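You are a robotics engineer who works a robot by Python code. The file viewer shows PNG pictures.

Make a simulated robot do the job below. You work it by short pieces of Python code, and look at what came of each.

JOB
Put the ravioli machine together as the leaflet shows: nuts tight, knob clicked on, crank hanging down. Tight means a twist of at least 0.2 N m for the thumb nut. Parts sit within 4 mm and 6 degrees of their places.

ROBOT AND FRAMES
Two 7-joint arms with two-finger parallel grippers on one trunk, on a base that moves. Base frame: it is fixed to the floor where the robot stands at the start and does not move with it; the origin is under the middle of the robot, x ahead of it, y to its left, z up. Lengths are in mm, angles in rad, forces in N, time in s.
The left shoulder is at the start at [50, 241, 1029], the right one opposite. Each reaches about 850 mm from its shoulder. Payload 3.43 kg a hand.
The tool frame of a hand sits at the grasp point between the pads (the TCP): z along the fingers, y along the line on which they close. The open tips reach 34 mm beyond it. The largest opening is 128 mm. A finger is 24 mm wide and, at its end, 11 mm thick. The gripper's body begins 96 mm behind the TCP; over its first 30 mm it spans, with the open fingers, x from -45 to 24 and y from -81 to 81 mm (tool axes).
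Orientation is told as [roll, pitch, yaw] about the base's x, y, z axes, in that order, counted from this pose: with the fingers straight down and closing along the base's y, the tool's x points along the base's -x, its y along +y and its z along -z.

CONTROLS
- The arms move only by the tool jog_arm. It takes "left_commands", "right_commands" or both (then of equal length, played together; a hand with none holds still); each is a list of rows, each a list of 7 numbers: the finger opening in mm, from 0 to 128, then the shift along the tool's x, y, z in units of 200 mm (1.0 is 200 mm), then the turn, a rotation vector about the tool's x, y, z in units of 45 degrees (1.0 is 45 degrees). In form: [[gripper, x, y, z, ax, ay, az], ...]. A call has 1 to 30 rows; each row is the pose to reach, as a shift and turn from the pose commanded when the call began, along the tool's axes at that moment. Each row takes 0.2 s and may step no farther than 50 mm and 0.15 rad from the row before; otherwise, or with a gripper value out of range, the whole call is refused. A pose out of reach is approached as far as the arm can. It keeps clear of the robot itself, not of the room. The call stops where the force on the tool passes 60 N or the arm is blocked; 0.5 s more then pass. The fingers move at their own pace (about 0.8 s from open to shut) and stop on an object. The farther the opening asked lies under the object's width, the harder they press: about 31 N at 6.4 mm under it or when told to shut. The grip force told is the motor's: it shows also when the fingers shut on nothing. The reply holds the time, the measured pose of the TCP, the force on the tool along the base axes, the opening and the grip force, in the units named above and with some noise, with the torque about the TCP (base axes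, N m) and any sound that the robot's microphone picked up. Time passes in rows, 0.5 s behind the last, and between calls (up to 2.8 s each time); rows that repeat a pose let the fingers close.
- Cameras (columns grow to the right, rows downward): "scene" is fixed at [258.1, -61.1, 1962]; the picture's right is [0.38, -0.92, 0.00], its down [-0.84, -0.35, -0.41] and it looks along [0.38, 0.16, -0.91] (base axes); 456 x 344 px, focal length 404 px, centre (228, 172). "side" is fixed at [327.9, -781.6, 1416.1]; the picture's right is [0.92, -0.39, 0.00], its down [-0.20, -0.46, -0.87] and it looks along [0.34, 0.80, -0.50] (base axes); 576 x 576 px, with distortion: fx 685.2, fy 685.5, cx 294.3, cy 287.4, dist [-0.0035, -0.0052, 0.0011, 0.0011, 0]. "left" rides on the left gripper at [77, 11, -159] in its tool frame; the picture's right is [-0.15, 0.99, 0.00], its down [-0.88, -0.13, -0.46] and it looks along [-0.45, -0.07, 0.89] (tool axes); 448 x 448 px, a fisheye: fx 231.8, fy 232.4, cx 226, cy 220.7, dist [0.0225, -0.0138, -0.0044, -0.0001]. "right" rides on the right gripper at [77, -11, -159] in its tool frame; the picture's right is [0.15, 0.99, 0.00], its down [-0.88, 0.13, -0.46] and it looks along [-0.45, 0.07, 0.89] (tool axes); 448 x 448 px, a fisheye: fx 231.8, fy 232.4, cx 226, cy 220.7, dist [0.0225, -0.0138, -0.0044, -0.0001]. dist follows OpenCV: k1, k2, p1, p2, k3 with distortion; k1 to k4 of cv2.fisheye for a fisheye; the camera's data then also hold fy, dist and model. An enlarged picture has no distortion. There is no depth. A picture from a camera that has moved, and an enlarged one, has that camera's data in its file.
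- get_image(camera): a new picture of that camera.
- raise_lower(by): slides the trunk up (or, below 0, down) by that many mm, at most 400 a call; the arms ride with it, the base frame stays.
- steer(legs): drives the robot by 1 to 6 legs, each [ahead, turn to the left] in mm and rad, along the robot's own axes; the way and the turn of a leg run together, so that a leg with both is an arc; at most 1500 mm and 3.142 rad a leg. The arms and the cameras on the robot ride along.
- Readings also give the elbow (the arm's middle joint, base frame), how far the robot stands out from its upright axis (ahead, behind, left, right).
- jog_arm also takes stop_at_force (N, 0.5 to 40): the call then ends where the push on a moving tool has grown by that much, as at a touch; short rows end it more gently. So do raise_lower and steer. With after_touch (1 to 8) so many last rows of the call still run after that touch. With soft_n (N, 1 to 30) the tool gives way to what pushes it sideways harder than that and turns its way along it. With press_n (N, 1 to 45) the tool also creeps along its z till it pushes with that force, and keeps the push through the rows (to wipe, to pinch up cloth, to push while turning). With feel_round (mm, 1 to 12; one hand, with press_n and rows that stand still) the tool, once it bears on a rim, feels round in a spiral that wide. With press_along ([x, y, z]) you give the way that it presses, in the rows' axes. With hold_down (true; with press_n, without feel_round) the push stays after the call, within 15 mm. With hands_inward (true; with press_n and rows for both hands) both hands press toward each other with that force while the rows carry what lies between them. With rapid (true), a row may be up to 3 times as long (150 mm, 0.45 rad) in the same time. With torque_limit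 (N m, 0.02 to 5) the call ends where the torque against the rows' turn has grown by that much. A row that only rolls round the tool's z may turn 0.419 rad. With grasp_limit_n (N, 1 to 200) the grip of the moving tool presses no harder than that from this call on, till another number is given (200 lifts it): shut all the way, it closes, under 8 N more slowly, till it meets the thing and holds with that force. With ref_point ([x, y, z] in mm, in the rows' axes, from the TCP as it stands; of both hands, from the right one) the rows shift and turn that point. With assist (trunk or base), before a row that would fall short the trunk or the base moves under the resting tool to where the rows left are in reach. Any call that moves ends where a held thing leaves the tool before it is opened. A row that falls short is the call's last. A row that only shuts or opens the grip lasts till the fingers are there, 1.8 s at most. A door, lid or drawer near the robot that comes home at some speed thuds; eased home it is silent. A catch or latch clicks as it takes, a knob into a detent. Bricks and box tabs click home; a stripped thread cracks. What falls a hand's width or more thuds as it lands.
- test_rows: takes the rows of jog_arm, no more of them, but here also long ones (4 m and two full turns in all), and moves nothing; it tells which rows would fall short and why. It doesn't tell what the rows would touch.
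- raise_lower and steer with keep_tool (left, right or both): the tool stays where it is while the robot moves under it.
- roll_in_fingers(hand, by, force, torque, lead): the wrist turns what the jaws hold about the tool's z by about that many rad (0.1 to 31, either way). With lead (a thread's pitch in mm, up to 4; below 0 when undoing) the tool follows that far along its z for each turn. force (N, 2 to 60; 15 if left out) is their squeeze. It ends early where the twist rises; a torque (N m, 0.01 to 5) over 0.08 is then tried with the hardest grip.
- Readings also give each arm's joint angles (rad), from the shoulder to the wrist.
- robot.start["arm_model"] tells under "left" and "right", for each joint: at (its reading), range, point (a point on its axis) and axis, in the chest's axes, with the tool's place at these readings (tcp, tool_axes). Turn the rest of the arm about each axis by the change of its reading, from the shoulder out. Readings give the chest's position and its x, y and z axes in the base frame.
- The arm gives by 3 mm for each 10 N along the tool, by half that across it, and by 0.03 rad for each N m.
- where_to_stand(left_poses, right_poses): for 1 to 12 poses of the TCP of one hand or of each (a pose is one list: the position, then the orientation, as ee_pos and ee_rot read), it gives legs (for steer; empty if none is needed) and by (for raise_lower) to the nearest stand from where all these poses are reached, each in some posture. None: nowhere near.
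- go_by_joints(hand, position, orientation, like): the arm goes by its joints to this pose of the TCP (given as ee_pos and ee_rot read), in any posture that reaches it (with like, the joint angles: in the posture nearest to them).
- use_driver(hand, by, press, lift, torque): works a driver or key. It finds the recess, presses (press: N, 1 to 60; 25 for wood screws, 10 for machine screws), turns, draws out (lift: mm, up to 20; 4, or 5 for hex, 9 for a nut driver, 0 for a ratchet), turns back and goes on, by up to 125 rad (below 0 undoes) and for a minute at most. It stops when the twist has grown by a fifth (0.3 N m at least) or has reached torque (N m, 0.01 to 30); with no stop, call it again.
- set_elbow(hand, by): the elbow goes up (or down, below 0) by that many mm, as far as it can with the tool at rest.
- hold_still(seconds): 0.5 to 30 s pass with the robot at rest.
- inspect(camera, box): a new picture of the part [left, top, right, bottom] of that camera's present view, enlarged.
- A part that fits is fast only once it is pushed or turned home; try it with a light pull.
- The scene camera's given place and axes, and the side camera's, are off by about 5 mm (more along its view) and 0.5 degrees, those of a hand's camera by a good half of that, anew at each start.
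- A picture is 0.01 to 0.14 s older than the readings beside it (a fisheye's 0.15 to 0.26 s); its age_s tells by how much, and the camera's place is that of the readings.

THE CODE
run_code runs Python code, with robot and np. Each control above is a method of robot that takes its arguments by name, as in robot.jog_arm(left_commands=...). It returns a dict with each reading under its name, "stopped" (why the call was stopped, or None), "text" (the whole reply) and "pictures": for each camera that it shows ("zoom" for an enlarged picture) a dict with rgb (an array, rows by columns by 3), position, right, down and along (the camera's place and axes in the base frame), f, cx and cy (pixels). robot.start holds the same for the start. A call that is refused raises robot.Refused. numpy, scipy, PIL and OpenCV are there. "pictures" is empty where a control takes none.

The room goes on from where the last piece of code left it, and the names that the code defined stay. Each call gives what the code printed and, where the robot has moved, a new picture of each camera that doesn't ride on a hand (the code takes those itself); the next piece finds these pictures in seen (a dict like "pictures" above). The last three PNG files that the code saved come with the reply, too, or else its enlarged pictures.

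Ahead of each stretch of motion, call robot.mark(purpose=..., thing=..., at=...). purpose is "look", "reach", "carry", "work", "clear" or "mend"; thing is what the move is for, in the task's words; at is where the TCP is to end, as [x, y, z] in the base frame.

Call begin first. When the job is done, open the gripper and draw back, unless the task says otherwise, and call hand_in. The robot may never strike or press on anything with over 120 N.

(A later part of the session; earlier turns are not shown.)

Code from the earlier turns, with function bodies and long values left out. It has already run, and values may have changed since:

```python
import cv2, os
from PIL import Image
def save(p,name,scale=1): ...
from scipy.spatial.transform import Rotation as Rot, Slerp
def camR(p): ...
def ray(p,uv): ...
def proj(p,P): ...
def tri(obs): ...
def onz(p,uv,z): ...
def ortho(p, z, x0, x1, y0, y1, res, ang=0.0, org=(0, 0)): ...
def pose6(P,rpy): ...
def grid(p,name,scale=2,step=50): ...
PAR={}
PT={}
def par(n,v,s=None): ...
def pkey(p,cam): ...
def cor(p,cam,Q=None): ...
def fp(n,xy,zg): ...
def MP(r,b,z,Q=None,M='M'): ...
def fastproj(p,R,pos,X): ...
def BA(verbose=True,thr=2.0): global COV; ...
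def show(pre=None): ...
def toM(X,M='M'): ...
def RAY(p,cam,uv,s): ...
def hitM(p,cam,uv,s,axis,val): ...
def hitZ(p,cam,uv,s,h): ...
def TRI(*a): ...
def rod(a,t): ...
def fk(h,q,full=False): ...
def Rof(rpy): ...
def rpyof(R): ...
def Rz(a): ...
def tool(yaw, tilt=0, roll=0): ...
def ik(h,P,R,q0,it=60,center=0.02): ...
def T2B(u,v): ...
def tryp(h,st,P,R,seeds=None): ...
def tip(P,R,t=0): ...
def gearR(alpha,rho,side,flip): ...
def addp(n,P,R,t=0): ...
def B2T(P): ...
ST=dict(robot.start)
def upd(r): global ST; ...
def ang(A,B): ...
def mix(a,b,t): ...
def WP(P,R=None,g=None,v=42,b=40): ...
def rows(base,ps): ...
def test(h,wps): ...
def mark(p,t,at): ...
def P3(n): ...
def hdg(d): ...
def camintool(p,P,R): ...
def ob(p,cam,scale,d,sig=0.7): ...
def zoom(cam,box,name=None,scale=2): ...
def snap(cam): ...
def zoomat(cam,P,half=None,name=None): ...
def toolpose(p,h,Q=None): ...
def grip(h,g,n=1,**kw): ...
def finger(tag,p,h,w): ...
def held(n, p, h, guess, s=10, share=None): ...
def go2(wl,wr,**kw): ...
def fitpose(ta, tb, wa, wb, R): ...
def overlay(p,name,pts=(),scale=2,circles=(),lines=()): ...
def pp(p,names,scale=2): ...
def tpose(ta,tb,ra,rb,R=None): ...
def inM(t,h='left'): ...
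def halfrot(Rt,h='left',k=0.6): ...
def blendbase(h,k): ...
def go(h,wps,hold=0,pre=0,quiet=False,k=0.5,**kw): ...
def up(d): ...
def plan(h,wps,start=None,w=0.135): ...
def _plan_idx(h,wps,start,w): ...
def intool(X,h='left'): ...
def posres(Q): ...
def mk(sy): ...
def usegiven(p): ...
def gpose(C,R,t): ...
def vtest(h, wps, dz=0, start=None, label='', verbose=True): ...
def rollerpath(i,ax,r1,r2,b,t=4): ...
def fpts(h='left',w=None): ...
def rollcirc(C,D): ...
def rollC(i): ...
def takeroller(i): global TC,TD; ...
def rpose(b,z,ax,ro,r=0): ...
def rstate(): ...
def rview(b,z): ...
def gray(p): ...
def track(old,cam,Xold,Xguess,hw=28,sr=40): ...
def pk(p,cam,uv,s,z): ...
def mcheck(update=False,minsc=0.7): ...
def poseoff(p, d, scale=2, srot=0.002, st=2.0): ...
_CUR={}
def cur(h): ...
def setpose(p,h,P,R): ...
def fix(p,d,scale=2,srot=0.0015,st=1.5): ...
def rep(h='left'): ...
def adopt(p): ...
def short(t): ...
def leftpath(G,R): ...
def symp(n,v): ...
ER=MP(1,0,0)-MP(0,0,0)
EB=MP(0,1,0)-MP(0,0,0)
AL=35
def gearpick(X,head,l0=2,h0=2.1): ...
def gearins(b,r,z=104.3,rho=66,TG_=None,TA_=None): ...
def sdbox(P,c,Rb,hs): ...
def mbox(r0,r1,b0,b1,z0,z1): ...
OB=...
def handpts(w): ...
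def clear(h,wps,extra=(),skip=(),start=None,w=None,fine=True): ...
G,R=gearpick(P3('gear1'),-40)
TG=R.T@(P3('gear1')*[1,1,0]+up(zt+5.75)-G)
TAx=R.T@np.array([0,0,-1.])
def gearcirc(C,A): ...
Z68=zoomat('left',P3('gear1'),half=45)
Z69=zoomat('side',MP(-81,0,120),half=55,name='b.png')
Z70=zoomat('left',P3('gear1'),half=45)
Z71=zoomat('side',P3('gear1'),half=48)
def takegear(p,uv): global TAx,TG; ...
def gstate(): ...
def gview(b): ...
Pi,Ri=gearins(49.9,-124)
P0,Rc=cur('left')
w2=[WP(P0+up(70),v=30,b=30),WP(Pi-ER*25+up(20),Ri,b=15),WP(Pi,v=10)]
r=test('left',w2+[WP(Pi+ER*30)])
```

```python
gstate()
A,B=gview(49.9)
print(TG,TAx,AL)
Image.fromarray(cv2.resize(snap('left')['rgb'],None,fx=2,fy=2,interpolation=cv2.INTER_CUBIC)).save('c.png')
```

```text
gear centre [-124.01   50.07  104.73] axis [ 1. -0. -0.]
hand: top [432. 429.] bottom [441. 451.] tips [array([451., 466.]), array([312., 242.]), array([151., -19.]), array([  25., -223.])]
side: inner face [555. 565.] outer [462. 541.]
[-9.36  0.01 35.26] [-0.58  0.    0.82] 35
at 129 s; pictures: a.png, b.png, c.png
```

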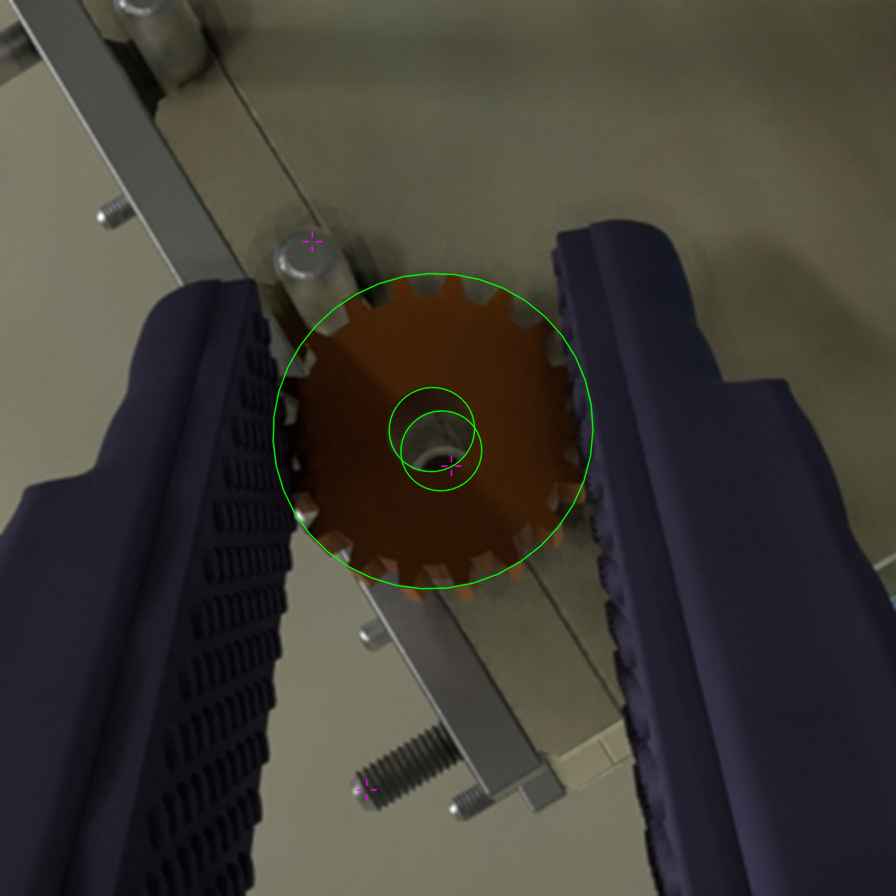

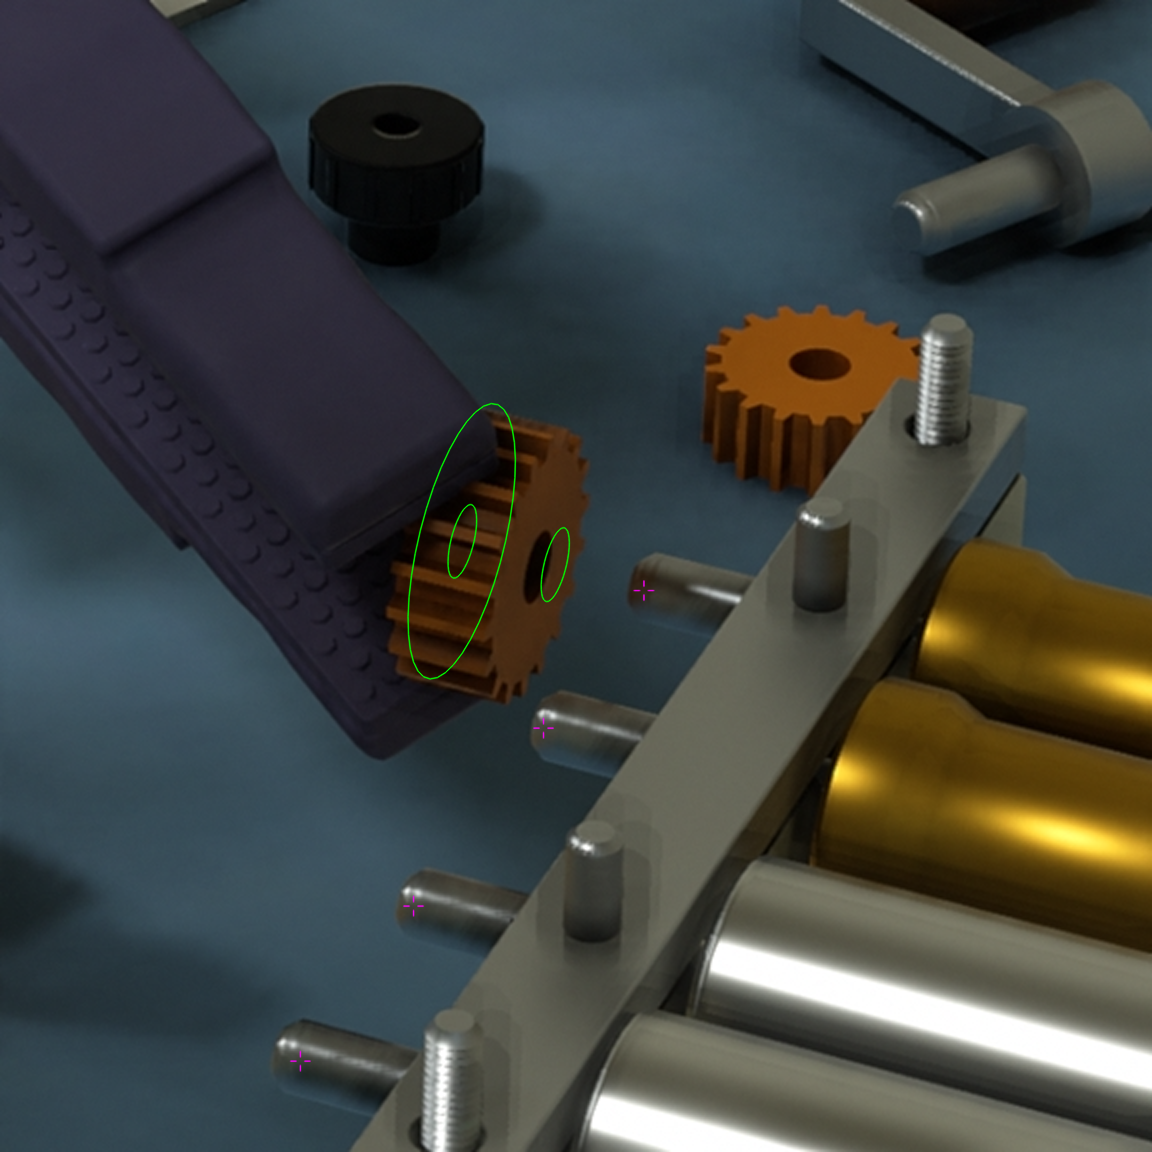

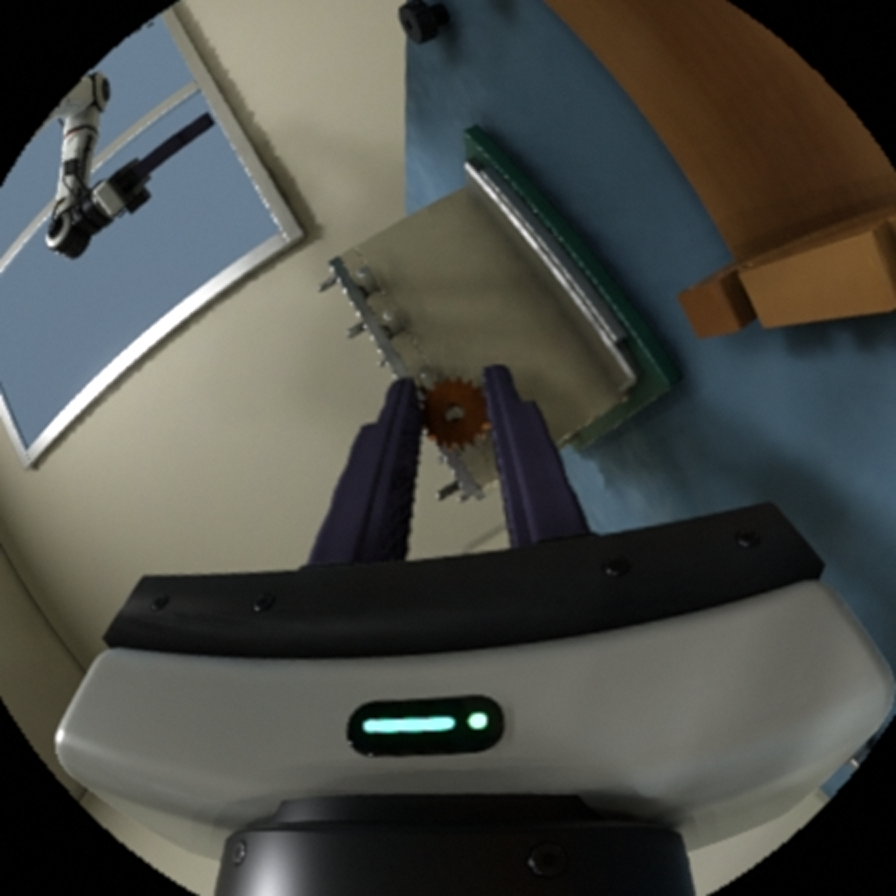

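```python
print([n for n in PT if 'stud' in n or 'pin' in n])
print(pp(A,['studBL','studBR','studFR']))
print(proj(cor(A,'left'),MP(81.1,34.4,131))*2)
```

```text
['studFL', 'pinFL', 'studBL', 'pinBL', 'studFR', 'pinFR', 'studBR', 'pinBR']
{'studBL': (367, 790), 'studBR': (460, 808), 'studFR': (106, 217)}
None
[371.5  637.18]
at 129 s; pictures: none, as the robot has not moved
```

```python
fix(A,[('studBL',(357,791)),('studBR',(452,809)),('studFR',(99,218)),('pinBR',(362,637))])
print('tip2',toM(TRI((A,'left',(306,257),2),(B,'side',(541,720),2))[0] if isinstance(TRI((A,'left',(306,257),2),(B,'side',(541,720),2)),tuple) else TRI((A,'left',(306,257),2),(B,'side',(541,720),2))))
def T3(*a):
    x=TRI(*a); 
    if isinstance(x,tuple): print('  tri res',x[1:]); x=x[0]
    return x
print('tip1',toM(T3((A,'left',(438,479),2),(B,'side',(641,583),2))))
print('bore inner',toM(T3((A,'left',(441,451),2),(B,'side',(539,567),2))))
print(hitM(A,'left',(306,257),2,0,-108),hitM(A,'left',(438,479),2,0,-108),hitM(A,'left',(432,429),2,0,-131.5))
gstate()
Z=zoomat('left',MP(-108,49.9,104.5),half=37); 
im=cv2.resize(A['rgb'][170:270,170:270],None,fx=8,fy=8,interpolation=cv2.INTER_CUBIC); Image.fromarray(np.clip(im*1.8,0,255).astype(np.uint8)).save('a.png')
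```

```text
pose fixed by [-30.41  40.35  -7.54] rot [24.04 27.93 14.98] res [-41.83  15.08 -62.99  11.81 -23.69  68.73 146.46 -99.87]
tip2 [-109.6    14.72   99.45]
  tri res ([5.582027783689371, 5.5820277836892895],)
tip1 [-109.67   49.7    98.68]
  tri res ([5.89285667596844, 5.892856675968465],)
bore inner [-122.23   49.24   97.38]
[-108.      9.02   93.72] [-108.     45.92   94.13] [-131.5    44.28   92.85]
gear centre [-174.43   54.4    96.  ] axis [ 1.    0.01 -0.04]
at 129 s; pictures: a.png
```

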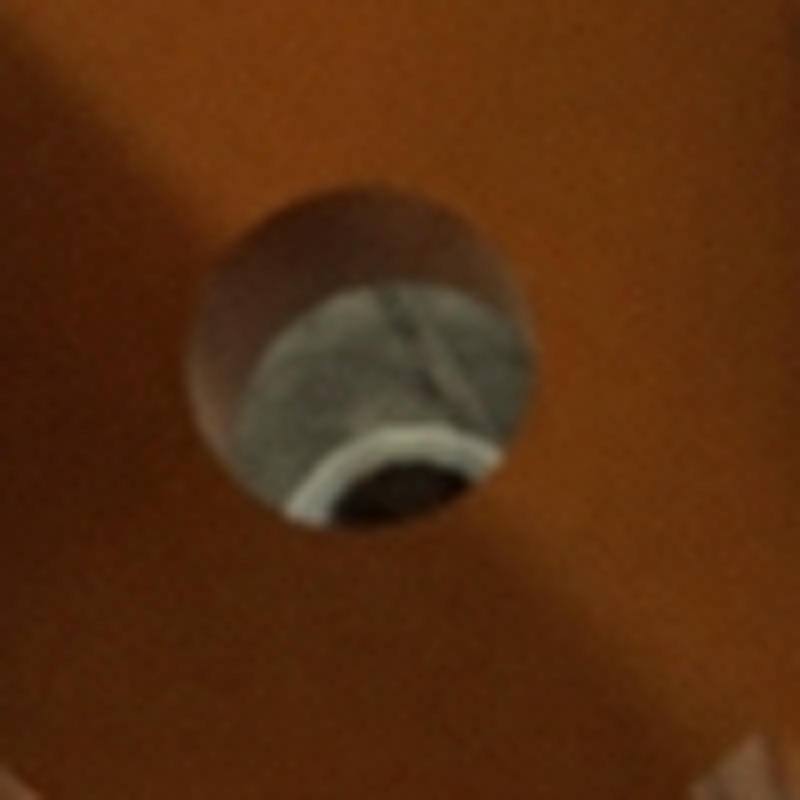

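```python
_CUR.pop(('left',ST['time']),None)
gstate()
A,B=gview(49.9)
fix(A,[('studBL',(357,791)),('studBR',(452,809)),('studFR',(99,218)),(MP(81.1,34.4,131),(362,637))])
print('tip2',toM(T3((A,'left',(306,257),2),(B,'side',(541,720),2))))
print('tip1',toM(T3((A,'left',(444,482),2),(B,'side',(641,583),2))))
print('bore inner',toM(T3((A,'left',(440,451),2),(B,'side',(539,567),2))))
print(hitM(A,'left',(306,257),2,0,-108),hitM(A,'left',(444,482),2,0,-108),hitM(A,'left',(431,429),2,0,-131.5))
gstate()
```

```text
gear centre [-124.01   50.07  104.73] axis [ 1. -0. -0.]
hand: top [432. 429.] bottom [441. 451.] tips [array([451., 466.]), array([312., 242.]), array([151., -19.]), array([  25., -223.])]
side: inner face [555. 565.] outer [462. 541.]
pose fixed by [ 0.33  0.41 -1.09] rot [0.96 0.93 0.91] res [-0.97 -0.14  0.47 -0.49 -0.57 -0.02  1.88  0.71]
  tri res ([0.3507250049439154, 0.3507250049440379],)
tip2 [-108.13   20.67  104.45]
  tri res ([0.3486791865739397, 0.3486791865739263],)
tip1 [-108.15   51.51  104.54]
  tri res ([0.23044815315403955, 0.2304481531538696],)
bore inner [-120.45   50.87  103.58]
[-108.     20.87  104.71] [-108.     51.69  104.81] [-131.5    50.9   103.72]
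gear centre [-124.09   50.62  103.6 ] axis [ 1.  0. -0.]
at 129 s; pictures: a.png, b.png
```

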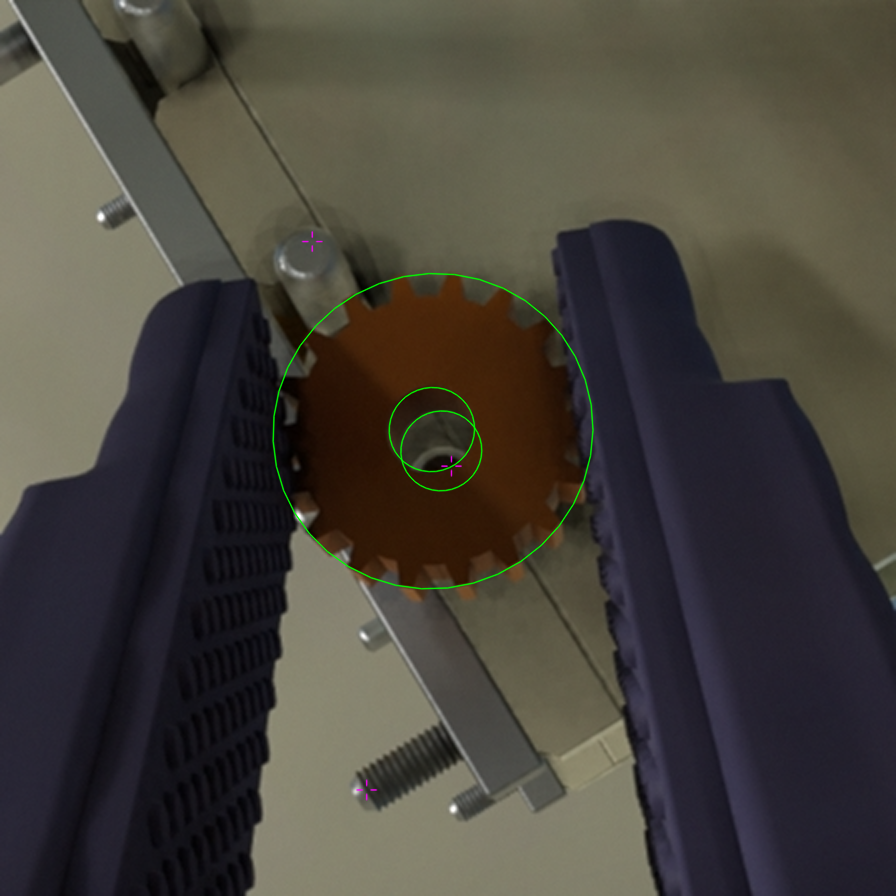

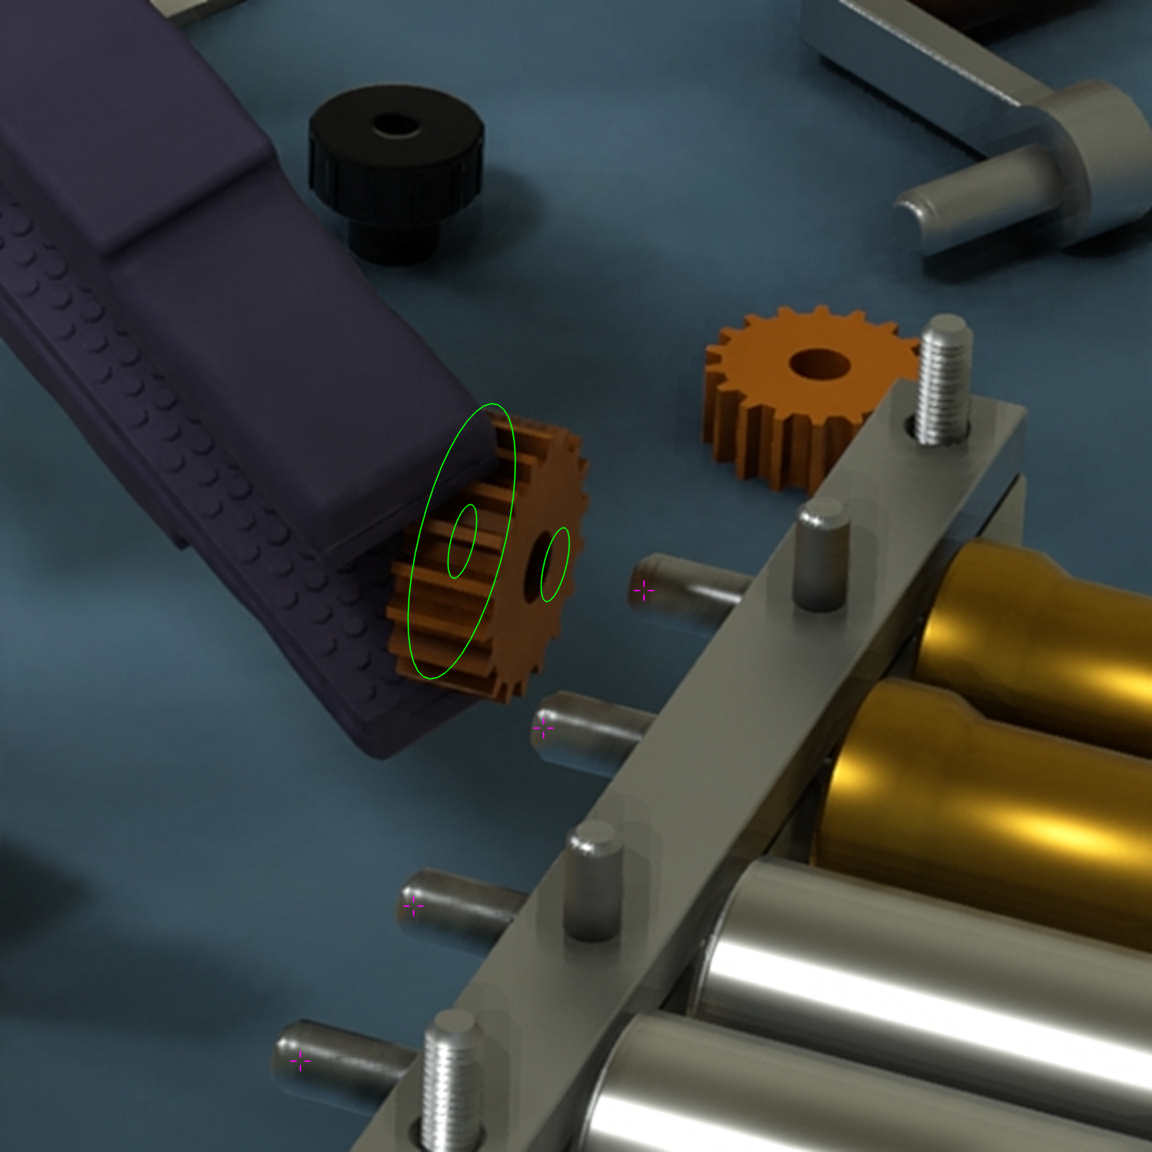

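```python
TG=intool(MP(-126.2,50.88,103.62)); print(TG)
SH=[(51.6,104.6),(20.8,104.6)]
P,R=cur('left'); d=MP(-126.2,51.6,104.6)-MP(-126.2,50.88,103.62)
wp=[WP(P+d+ER*6,R,v=4,b=0),WP(P+d+ER*33,R,v=4)]
mark('work','gear',wp[-1]['P'])
r=go('left',wp,k=1,stop_at_force=4); print(r['text'])
gstate(); A,B=gview(51.6)
```

```text
[-8.35  0.09 33.39]
t=131.8 | pos [704.6  -71.6  909.65] rpy [-75.71 -19.19   3.65] F [-3.1  2.1 -0.3] T [ 0.03  0.   -0.01] w 28.7 gf 31.4 
   q [-0.88  1.81  0.1   1.91 -2.63 -0.76 -1.29] elb [ 516.2  291.  1180.6] chest z 1145.6
   read-given [-1.61 -2.21  0.9 ] [ 3.28  1.57 -1.35]
   err [-1.48  0.73  1.46] [-0.02  0.02 -0.02]
time: 131.8
left_ee_pos: [705.5, -72.6, 910.3]
left_ee_rot: [-1.319, -0.334, 0.062]
left_contact_force: [-3.1, 2.1, -0.3]
left_wrist_torque: [0.03, 0.0, -0.01]
left_width: 28.7
left_grasp_force: 31.4
left_joint angles: [-0.876, 1.813, 0.101, 1.911, -2.634, -0.756, -1.295]
left_elbow: [516.2, 291.0, 1180.6]
right_ee_pos: [378.6, -588.8, 1000.6]
right_ee_rot: [0.0, -0.001, -0.303]
right_contact_force: [-0.2, 0.8, -0.4]
right_wrist_torque: [-0.03, 0.0, -0.04]
right_width: 60.2
right_grasp_force: 0.0
right_joint angles: [2.33, 1.616, -1.911, 2.443, -1.264, 1.859, -2.264]
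right_elbow: [127.8, -731.8, 1144.6]
left joints allow a turn about the tool's z of: [1.745, -4.712]
trunk travel left (down, up): [-318.0, 83.0]
robot x, y, heading: [238.3, -189.7, -0.305]
stands out: [442.0, 280.0, 607.0, 615.0]
chest position: [237.8, -185.4, 1145.6]
chest axes: [[0.9539, -0.3002, 0.0004], [0.3002, 0.9539, -0.0002], [-0.0003, 0.0003, 1.0]]
gear centre [-94.73  50.96 106.06] axis [ 1.  0. -0.]
hand: top [431. 455.] bottom [441. 476.] tips [array([435., 422.]), array([276., 165.]), array([  91., -131.]), array([ -51., -360.])]
side: inner face [679. 599.] outer [584. 575.]
at 132 s; pictures: scene, side, a.png, b.png
```

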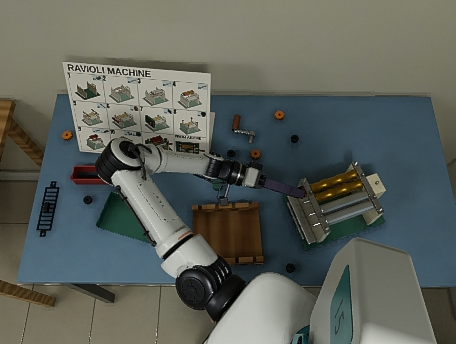

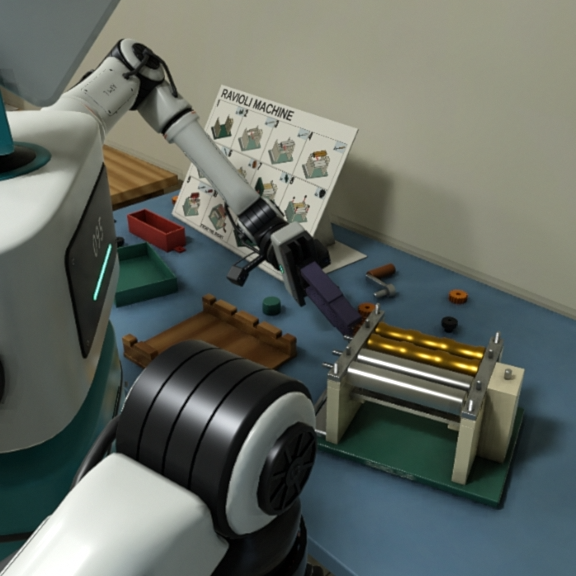

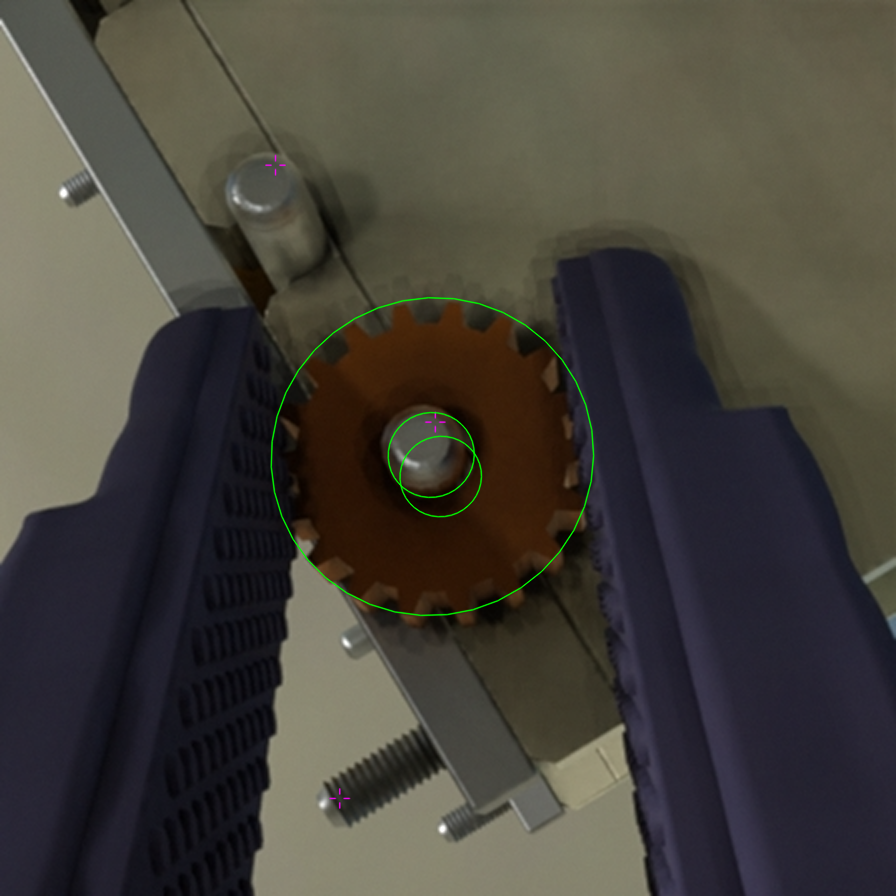

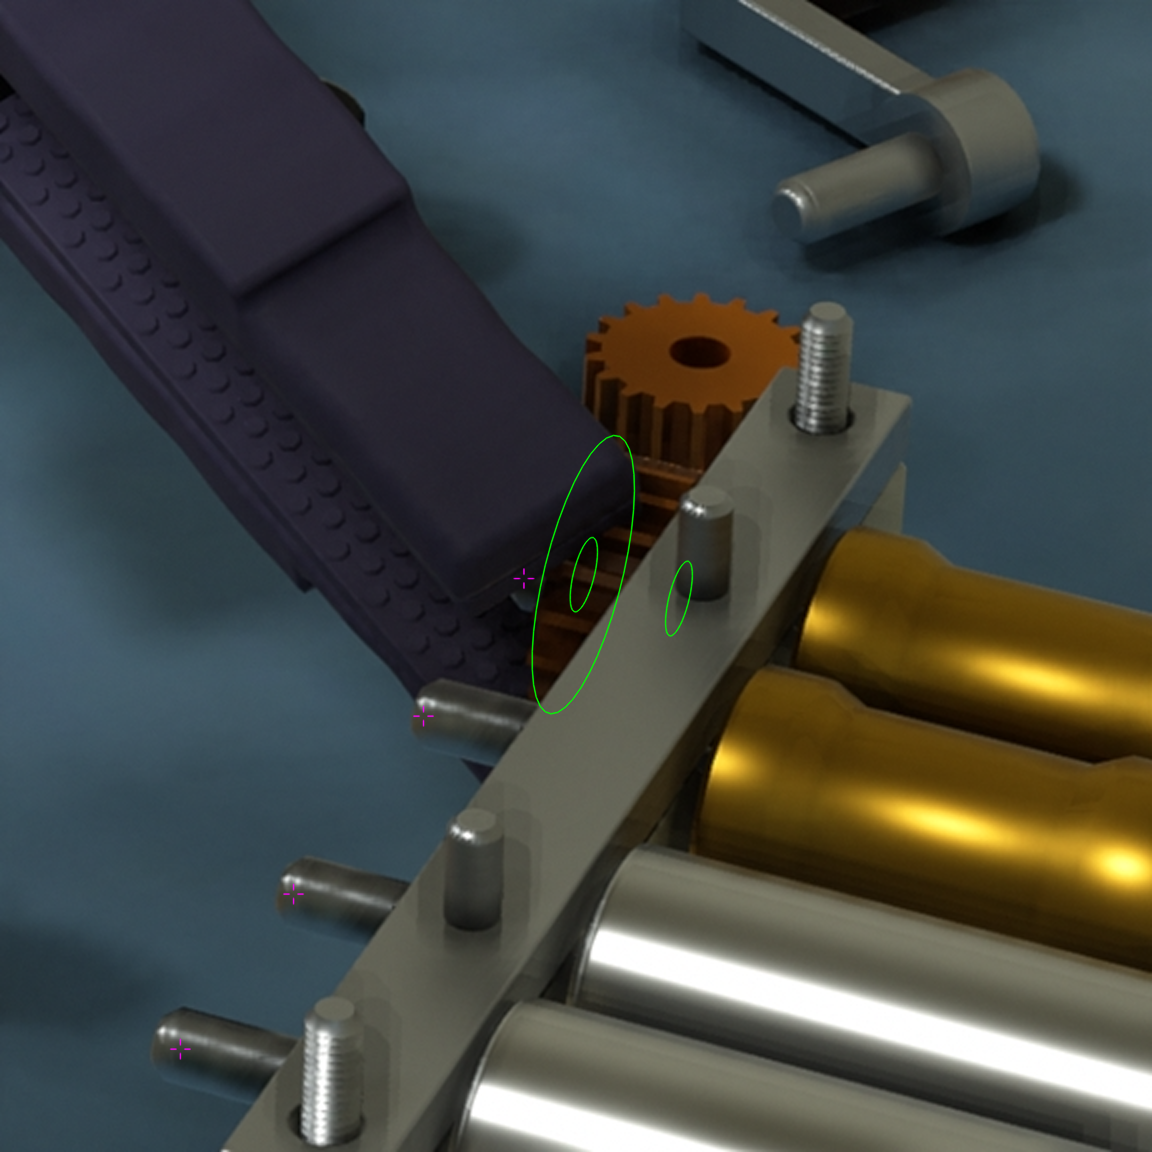

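```python
print(list(OB.keys()))
G,Rg=gearpick(P3('gear2'),0); print(G,P3('gear2'),P3('gear3'),P3('gear4'))
P,R=cur('left')
wp=[WP(P-ER*22,R,g=36,v=14,b=8),WP(P-ER*55+up(15),halfrot(R,Rg) if False else None,g=40,v=30,b=30),WP(G+up(60)-np.array([15,0,0]),Rg,g=44,v=42,b=20),WP(G+up(22),Rg,g=44,v=25)]
```

```text
['leaflet', 'frame', 'gearbox', 'baseplate', 'shafts', 'rack', 'wall', 'table', 'hopper', 'cover', 'small']
[815.25  73.03 836.16] [827.77  73.03 809.96] [995.52  49.4  809.96] [660.92 672.37 809.96]
at 132 s; pictures: none, as the robot has not moved
```

```python
def slerp(Ra,Rb,t): return cv2.Rodrigues(Rot.from_matrix(Rb@Ra.T).as_rotvec()*t)[0]@Ra
OB['gears']=mbox(-101,-89,35,68,88,121)
wp=[WP(P-ER*24,R,g=36,v=14,b=8),WP(P-ER*50+EB*25+up(12),slerp(R,Rg,.15),g=44,v=30,b=30),WP(G+up(60)-np.array([15,0,0]),slerp(R,Rg,.93),g=44,v=42,b=20),WP(G+up(20),Rg,g=44,v=25)]
clear('left',wp); r=test('left',wp)
clear('left',[WP(G,Rg,44)],start=(G+up(20),Rg))
print(np.degrees(ang(R,Rg)))
```

```text
clearance {'frame': (13.1, 0.0, (-6, -12, 28)), 'shafts': (-1.1, 0.0, (-6, 12, 28)), 'rack': (18.5, 0.33, (-16, 68, -104)), 'table': (25.3, 0.98, (-6, 28, 28)), 'small': (10.8, 0.98, (-6, -28, 28)), 'gears': (1.1, 0.0, (-6, -12, 28))}
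25 rows: every row is in reach
  clearance {'table': (5.3, 0.5, (-6, 28, 28)), 'small': (8.0, 0.5, (-6, -28, 28))}
167.74642515580533
at 132 s; pictures: scene, side
```

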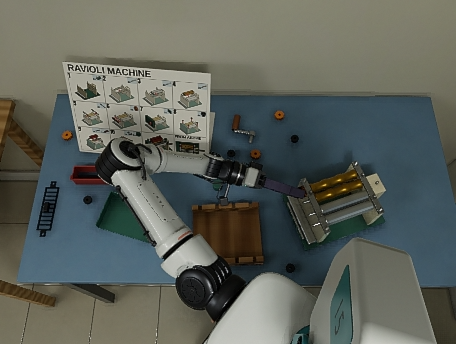

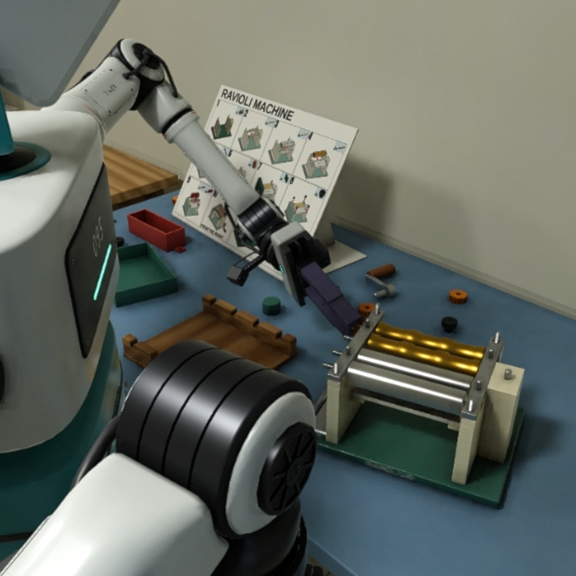

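```python
wp=[WP(P-ER*24,R,g=36,v=14,b=8),WP(P-ER*50+EB*25+up(24),slerp(R,Rg,.15),g=44,v=30,b=30),WP(G+up(60)-np.array([15,0,0]),slerp(R,Rg,.93),g=44,v=42,b=20),WP(G+up(20),Rg,g=44,v=25)]
clear('left',wp)
mark('clear','gear',P-ER*24); grip('left',36)
mark('reach','second gear',G)
r=go('left',wp,hold=1)
def ghover(n):
    X=P3(n); A=zoomat('left',X,half=50); overlay(A,'a.png',pts=[X],circles=[(X,[0,0,1],4.35),(X,[0,0,1],16.25)]); print('pred',proj(cor(A,'left'),X)*2); return A
A=ghover('gear2')
B=zoomat('side',MP(-100,20,104),half=48,name='b.png')
```

```text
clearance {'frame': (13.1, 0.0, (-6, -12, 28)), 'shafts': (-1.1, 0.0, (-6, 12, 28)), 'rack': (27.7, 0.33, (-16, 68, -104)), 'table': (25.3, 0.98, (-6, 28, 28)), 'small': (10.8, 0.98, (-6, -28, 28)), 'gears': (1.1, 0.0, (-6, -12, 28))}
t=132.6 | pos [706.46 -72.58 910.15] rpy [-75.73 -19.21   3.57] F [ 0.   0.6 -0.1] T [ 0.01  0.   -0.04] w 35.8 gf 0.0 
   q [-0.89  1.82  0.11  1.91 -2.63 -0.76 -1.3 ] elb [ 515.1  292.5 1179. ] chest z 1145.7
   read-given [-0.32 -0.63 -1.69] [ 1.07  1.97 -0.07]
t=138.1 | pos [814.86  72.41 856.94] rpy [ -0.17  35.1  179.89] F [0.6 0.4 0. ] T [-0.03 -0.01  0.  ] w 43.4 gf 0.1 
   q [-0.72  2.03  0.17  2.1   0.76 -0.73 -1.52] elb [ 543.5  262.  1235.1] chest z 1145.4
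   read-given [-0.91 -0.42 -0.67] [-2.37 -0.57  3.32]
   err [-0.39 -0.62  0.78] [ 0.14 -0.1  -0.01]
pred [450.39 450.98]
at 138 s; pictures: scene, side, a.png, b.png
```

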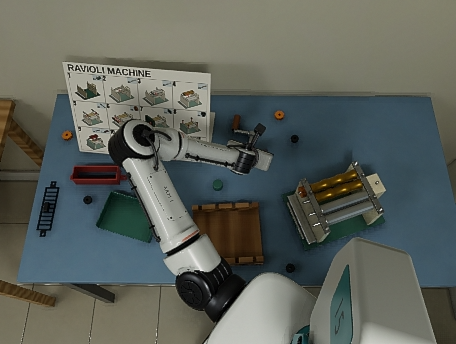

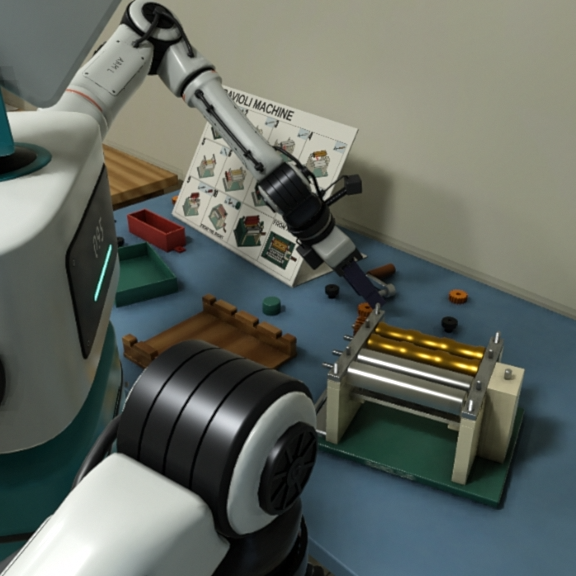

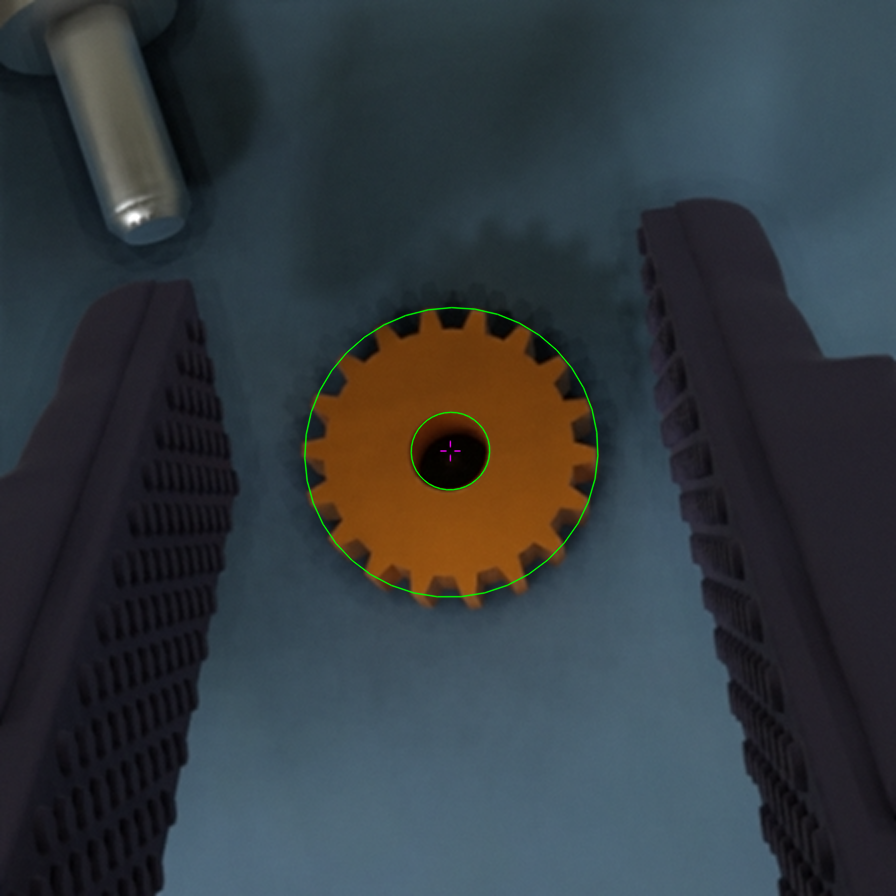

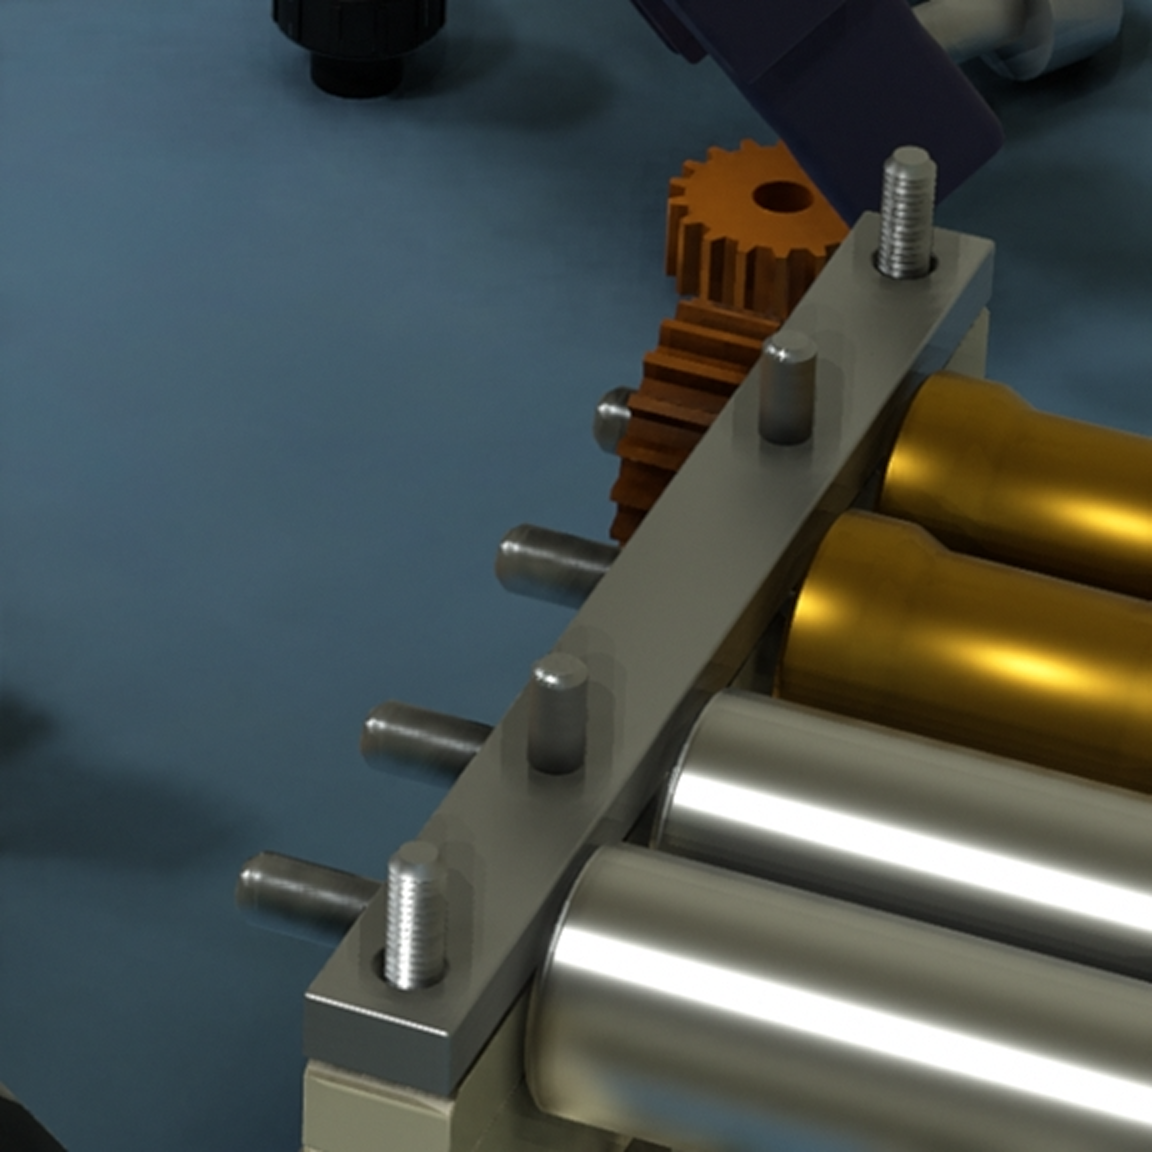

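```python
r=go('left',[WP(G,Rg,g=44,v=10)],k=1,stop_at_force=5)
grip('left',20)
A=ghover('gear2')
```

```text
t=139.4 | pos [815.34  72.99 837.03] rpy [ -0.24  35.11 179.81] F [ 0.1  0.3 -0.2] T [ 0.    0.02 -0.01] w 43.4 gf 0.1 
   q [-0.82  2.03  0.21  2.07  0.69 -0.72 -1.46] elb [ 551.6  259.9 1228.9] chest z 1145.4
   read-given [ 0.33 -0.77  0.14] [ 1.04 -1.86  3.37]
   err [ 0.09 -0.05  0.87] [ 0.2  -0.11 -0.05]
t=140.2 | pos [815.27  73.03 836.93] rpy [ -0.22  35.06 179.78] F [0.  0.2 0.4] T [-0.01  0.02 -0.04] w 28.5 gf 28.3 
   q [-0.82  2.03  0.21  2.07  0.69 -0.72 -1.46] elb [ 551.6  259.9 1228.9] chest z 1145.4
   read-given [ 0.27 -0.87  0.15] [ 0.27 -0.06  0.64]
pred [450.35 454.67]
at 140 s; pictures: scene, side, a.png
```

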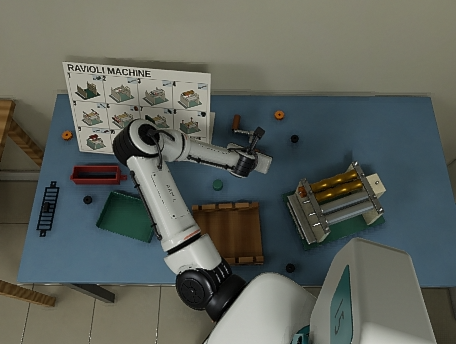

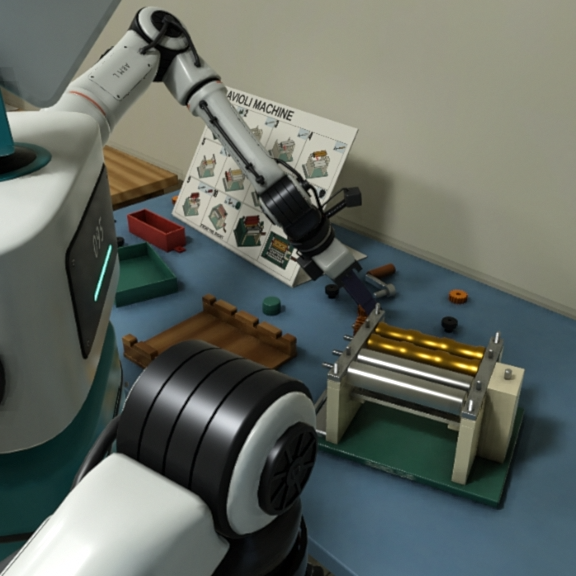

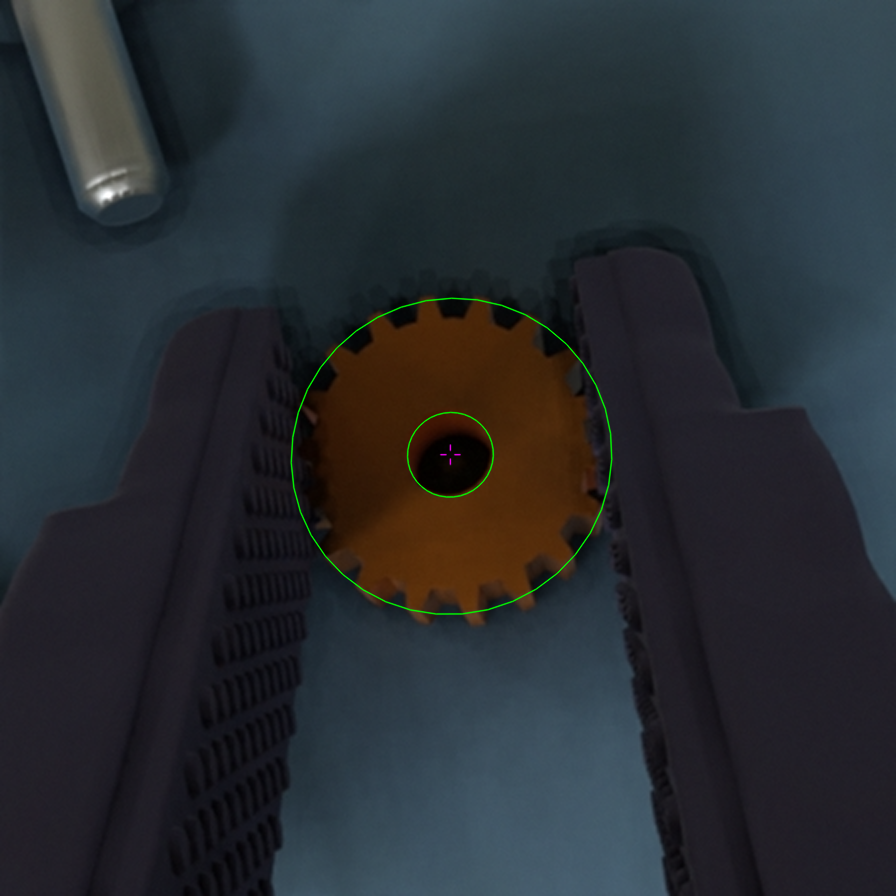

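```python
takegear(A,(450.5,453))
P,R=cur('left')
S,Rs=gearins(20.8,-124,104.6)
def gearpath(S,Rs):
    P,R=cur('left')
    return [WP(P+up(40),R,v=30,b=20),WP(P+up(85)+(S-P)*[.15,.15,0],slerp(R,Rs,.12),v=42,b=40),WP(S-ER*32+EB*20+up(22),slerp(R,Rs,.87),v=42,b=25),WP(S-ER*8,Rs,v=25,b=6),WP(S,Rs,v=10)]
wp=gearpath(S,Rs)
GE=np.array([list(TG)+[17]])
clear('left',wp,extra=GE); r=test('left',wp+[WP(S+ER*31,Rs)])
clear('left',[WP(S+ER*29.3,Rs,37)],start=(S,Rs),w=37)
```

```text
gear in tool [-8.42  0.12 34.06] [-0.57  0.    0.82]
  clearance {'frame': (18.0, 0.98, (-8, 0, 34)), 'shafts': (-1.0, 0.98, (-8, 0, 34)), 'rack': (21.4, 0.97, (16, 68, -104)), 'table': (-3.0, 0.0, (-8, 0, 34)), 'small': (19.9, 0.0, (-6, -16, 28)), 'gears': (10.0, 0.98, (-8, 0, 34))}
25 rows: every row is in reach
  clearance {'frame': (6.0, 0.5, (-6, 24, 28)), 'shafts': (9.0, 0.5, (-6, 24, 10)), 'rack': (22.3, 0.0, (16, 68, -104)), 'gears': (-0.1, 0.5, (-6, 24, 28))}
at 140 s; pictures: scene, side
```

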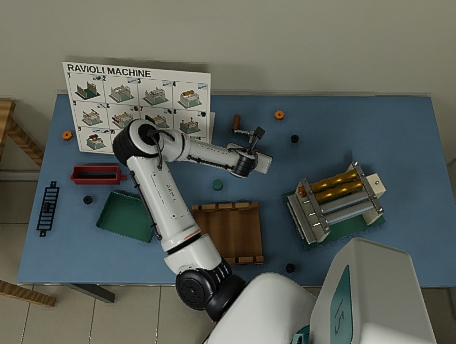

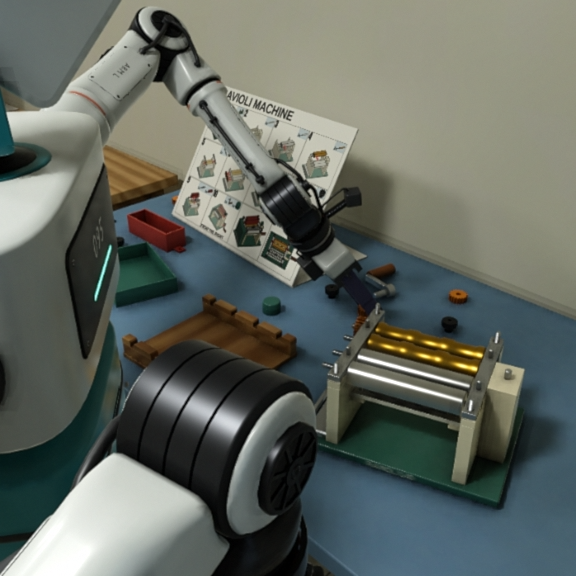

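```python
S,Rs=gearins(20.8,-122,104.6); wp=gearpath(S,Rs)
mark('carry','second gear',S+ER*27)
r=go('left',wp,hold=1)
SHB=[51.6,20.8,-18.0,-49.0]
def gview(b):
    P,R=cur('left'); C=P+R@TG; Ax=R@TAx; cs=[(C-Ax*5.75,Ax,4.35),(C+Ax*5.75,Ax,4.35),(C-Ax*5.75,Ax,16.3)]
    tips=[MP(-108.1,x,104.6) for x in SHB]; oth=['studBL','studFL','studBR','studFR',MP(-81.1,34.4,131),MP(-81.1,-34.4,131),MP(81.1,34.4,131),MP(81.1,-34.4,131)]
    A=zoomat('left',(C+MP(-107,b,104))/2,half=50); overlay(A,'a.png',pts=tips+oth,circles=cs)
    B=zoomat('side',(C+MP(-107,b,104))/2,half=48); overlay(B,'b.png',pts=tips,circles=cs)
    f=lambda p,c,X:tuple((proj(cor(p,c),P3(X) if isinstance(X,str) else X)*2).round().astype(int).tolist())
    print('hand: top',f(A,'left',C-Ax*5.75),'bottom',f(A,'left',C+Ax*5.75),'tips',[f(A,'left',t) for t in tips]); print('   studs BL FL BR FR, pins BL FL BR FR',[f(A,'left',t) for t in oth])
    print('side: inner face',f(B,'side',C+Ax*5.75),'outer',f(B,'side',C-Ax*5.75),'tips',[f(B,'side',t) for t in tips])
    return A,B
gstate(); A,B=gview(20.8)
```

```text
t=145.5 | pos [663.62 -69.99 908.36] rpy [-76.02 -19.72   3.97] F [ 0.4  0.6 -0.1] T [ 0.02  0.03 -0.04] w 28.5 gf 27.0 
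   q [-0.58  1.82 -0.27  2.05 -2.55 -0.74 -1.46] elb [ 501.7  301.6 1193.7] chest z 1145.0
   read-given [-0.43 -0.02  0.28] [ 1.12  0.39 -0.09]
   err [-0.05  0.47  0.13] [-0.2  -0.19  0.08]
gear centre [-122.35   21.12  104.89] axis [1. 0. 0.]
hand: top (432, 435) bottom (441, 456) tips [(597, 703), (449, 466), (272, 183), (137, -33)]
   studs BL FL BR FR, pins BL FL BR FR [(493, 1001), (-94, 21), (542, 932), (174, 326), (342, 710), (69, 255), (450, 757), (278, 475)]
side: inner face (557, 562) outer (462, 538) tips [(726, 448), (627, 584), (494, 766), (380, 920)]
at 146 s; pictures: scene, side, a.png, b.png
```

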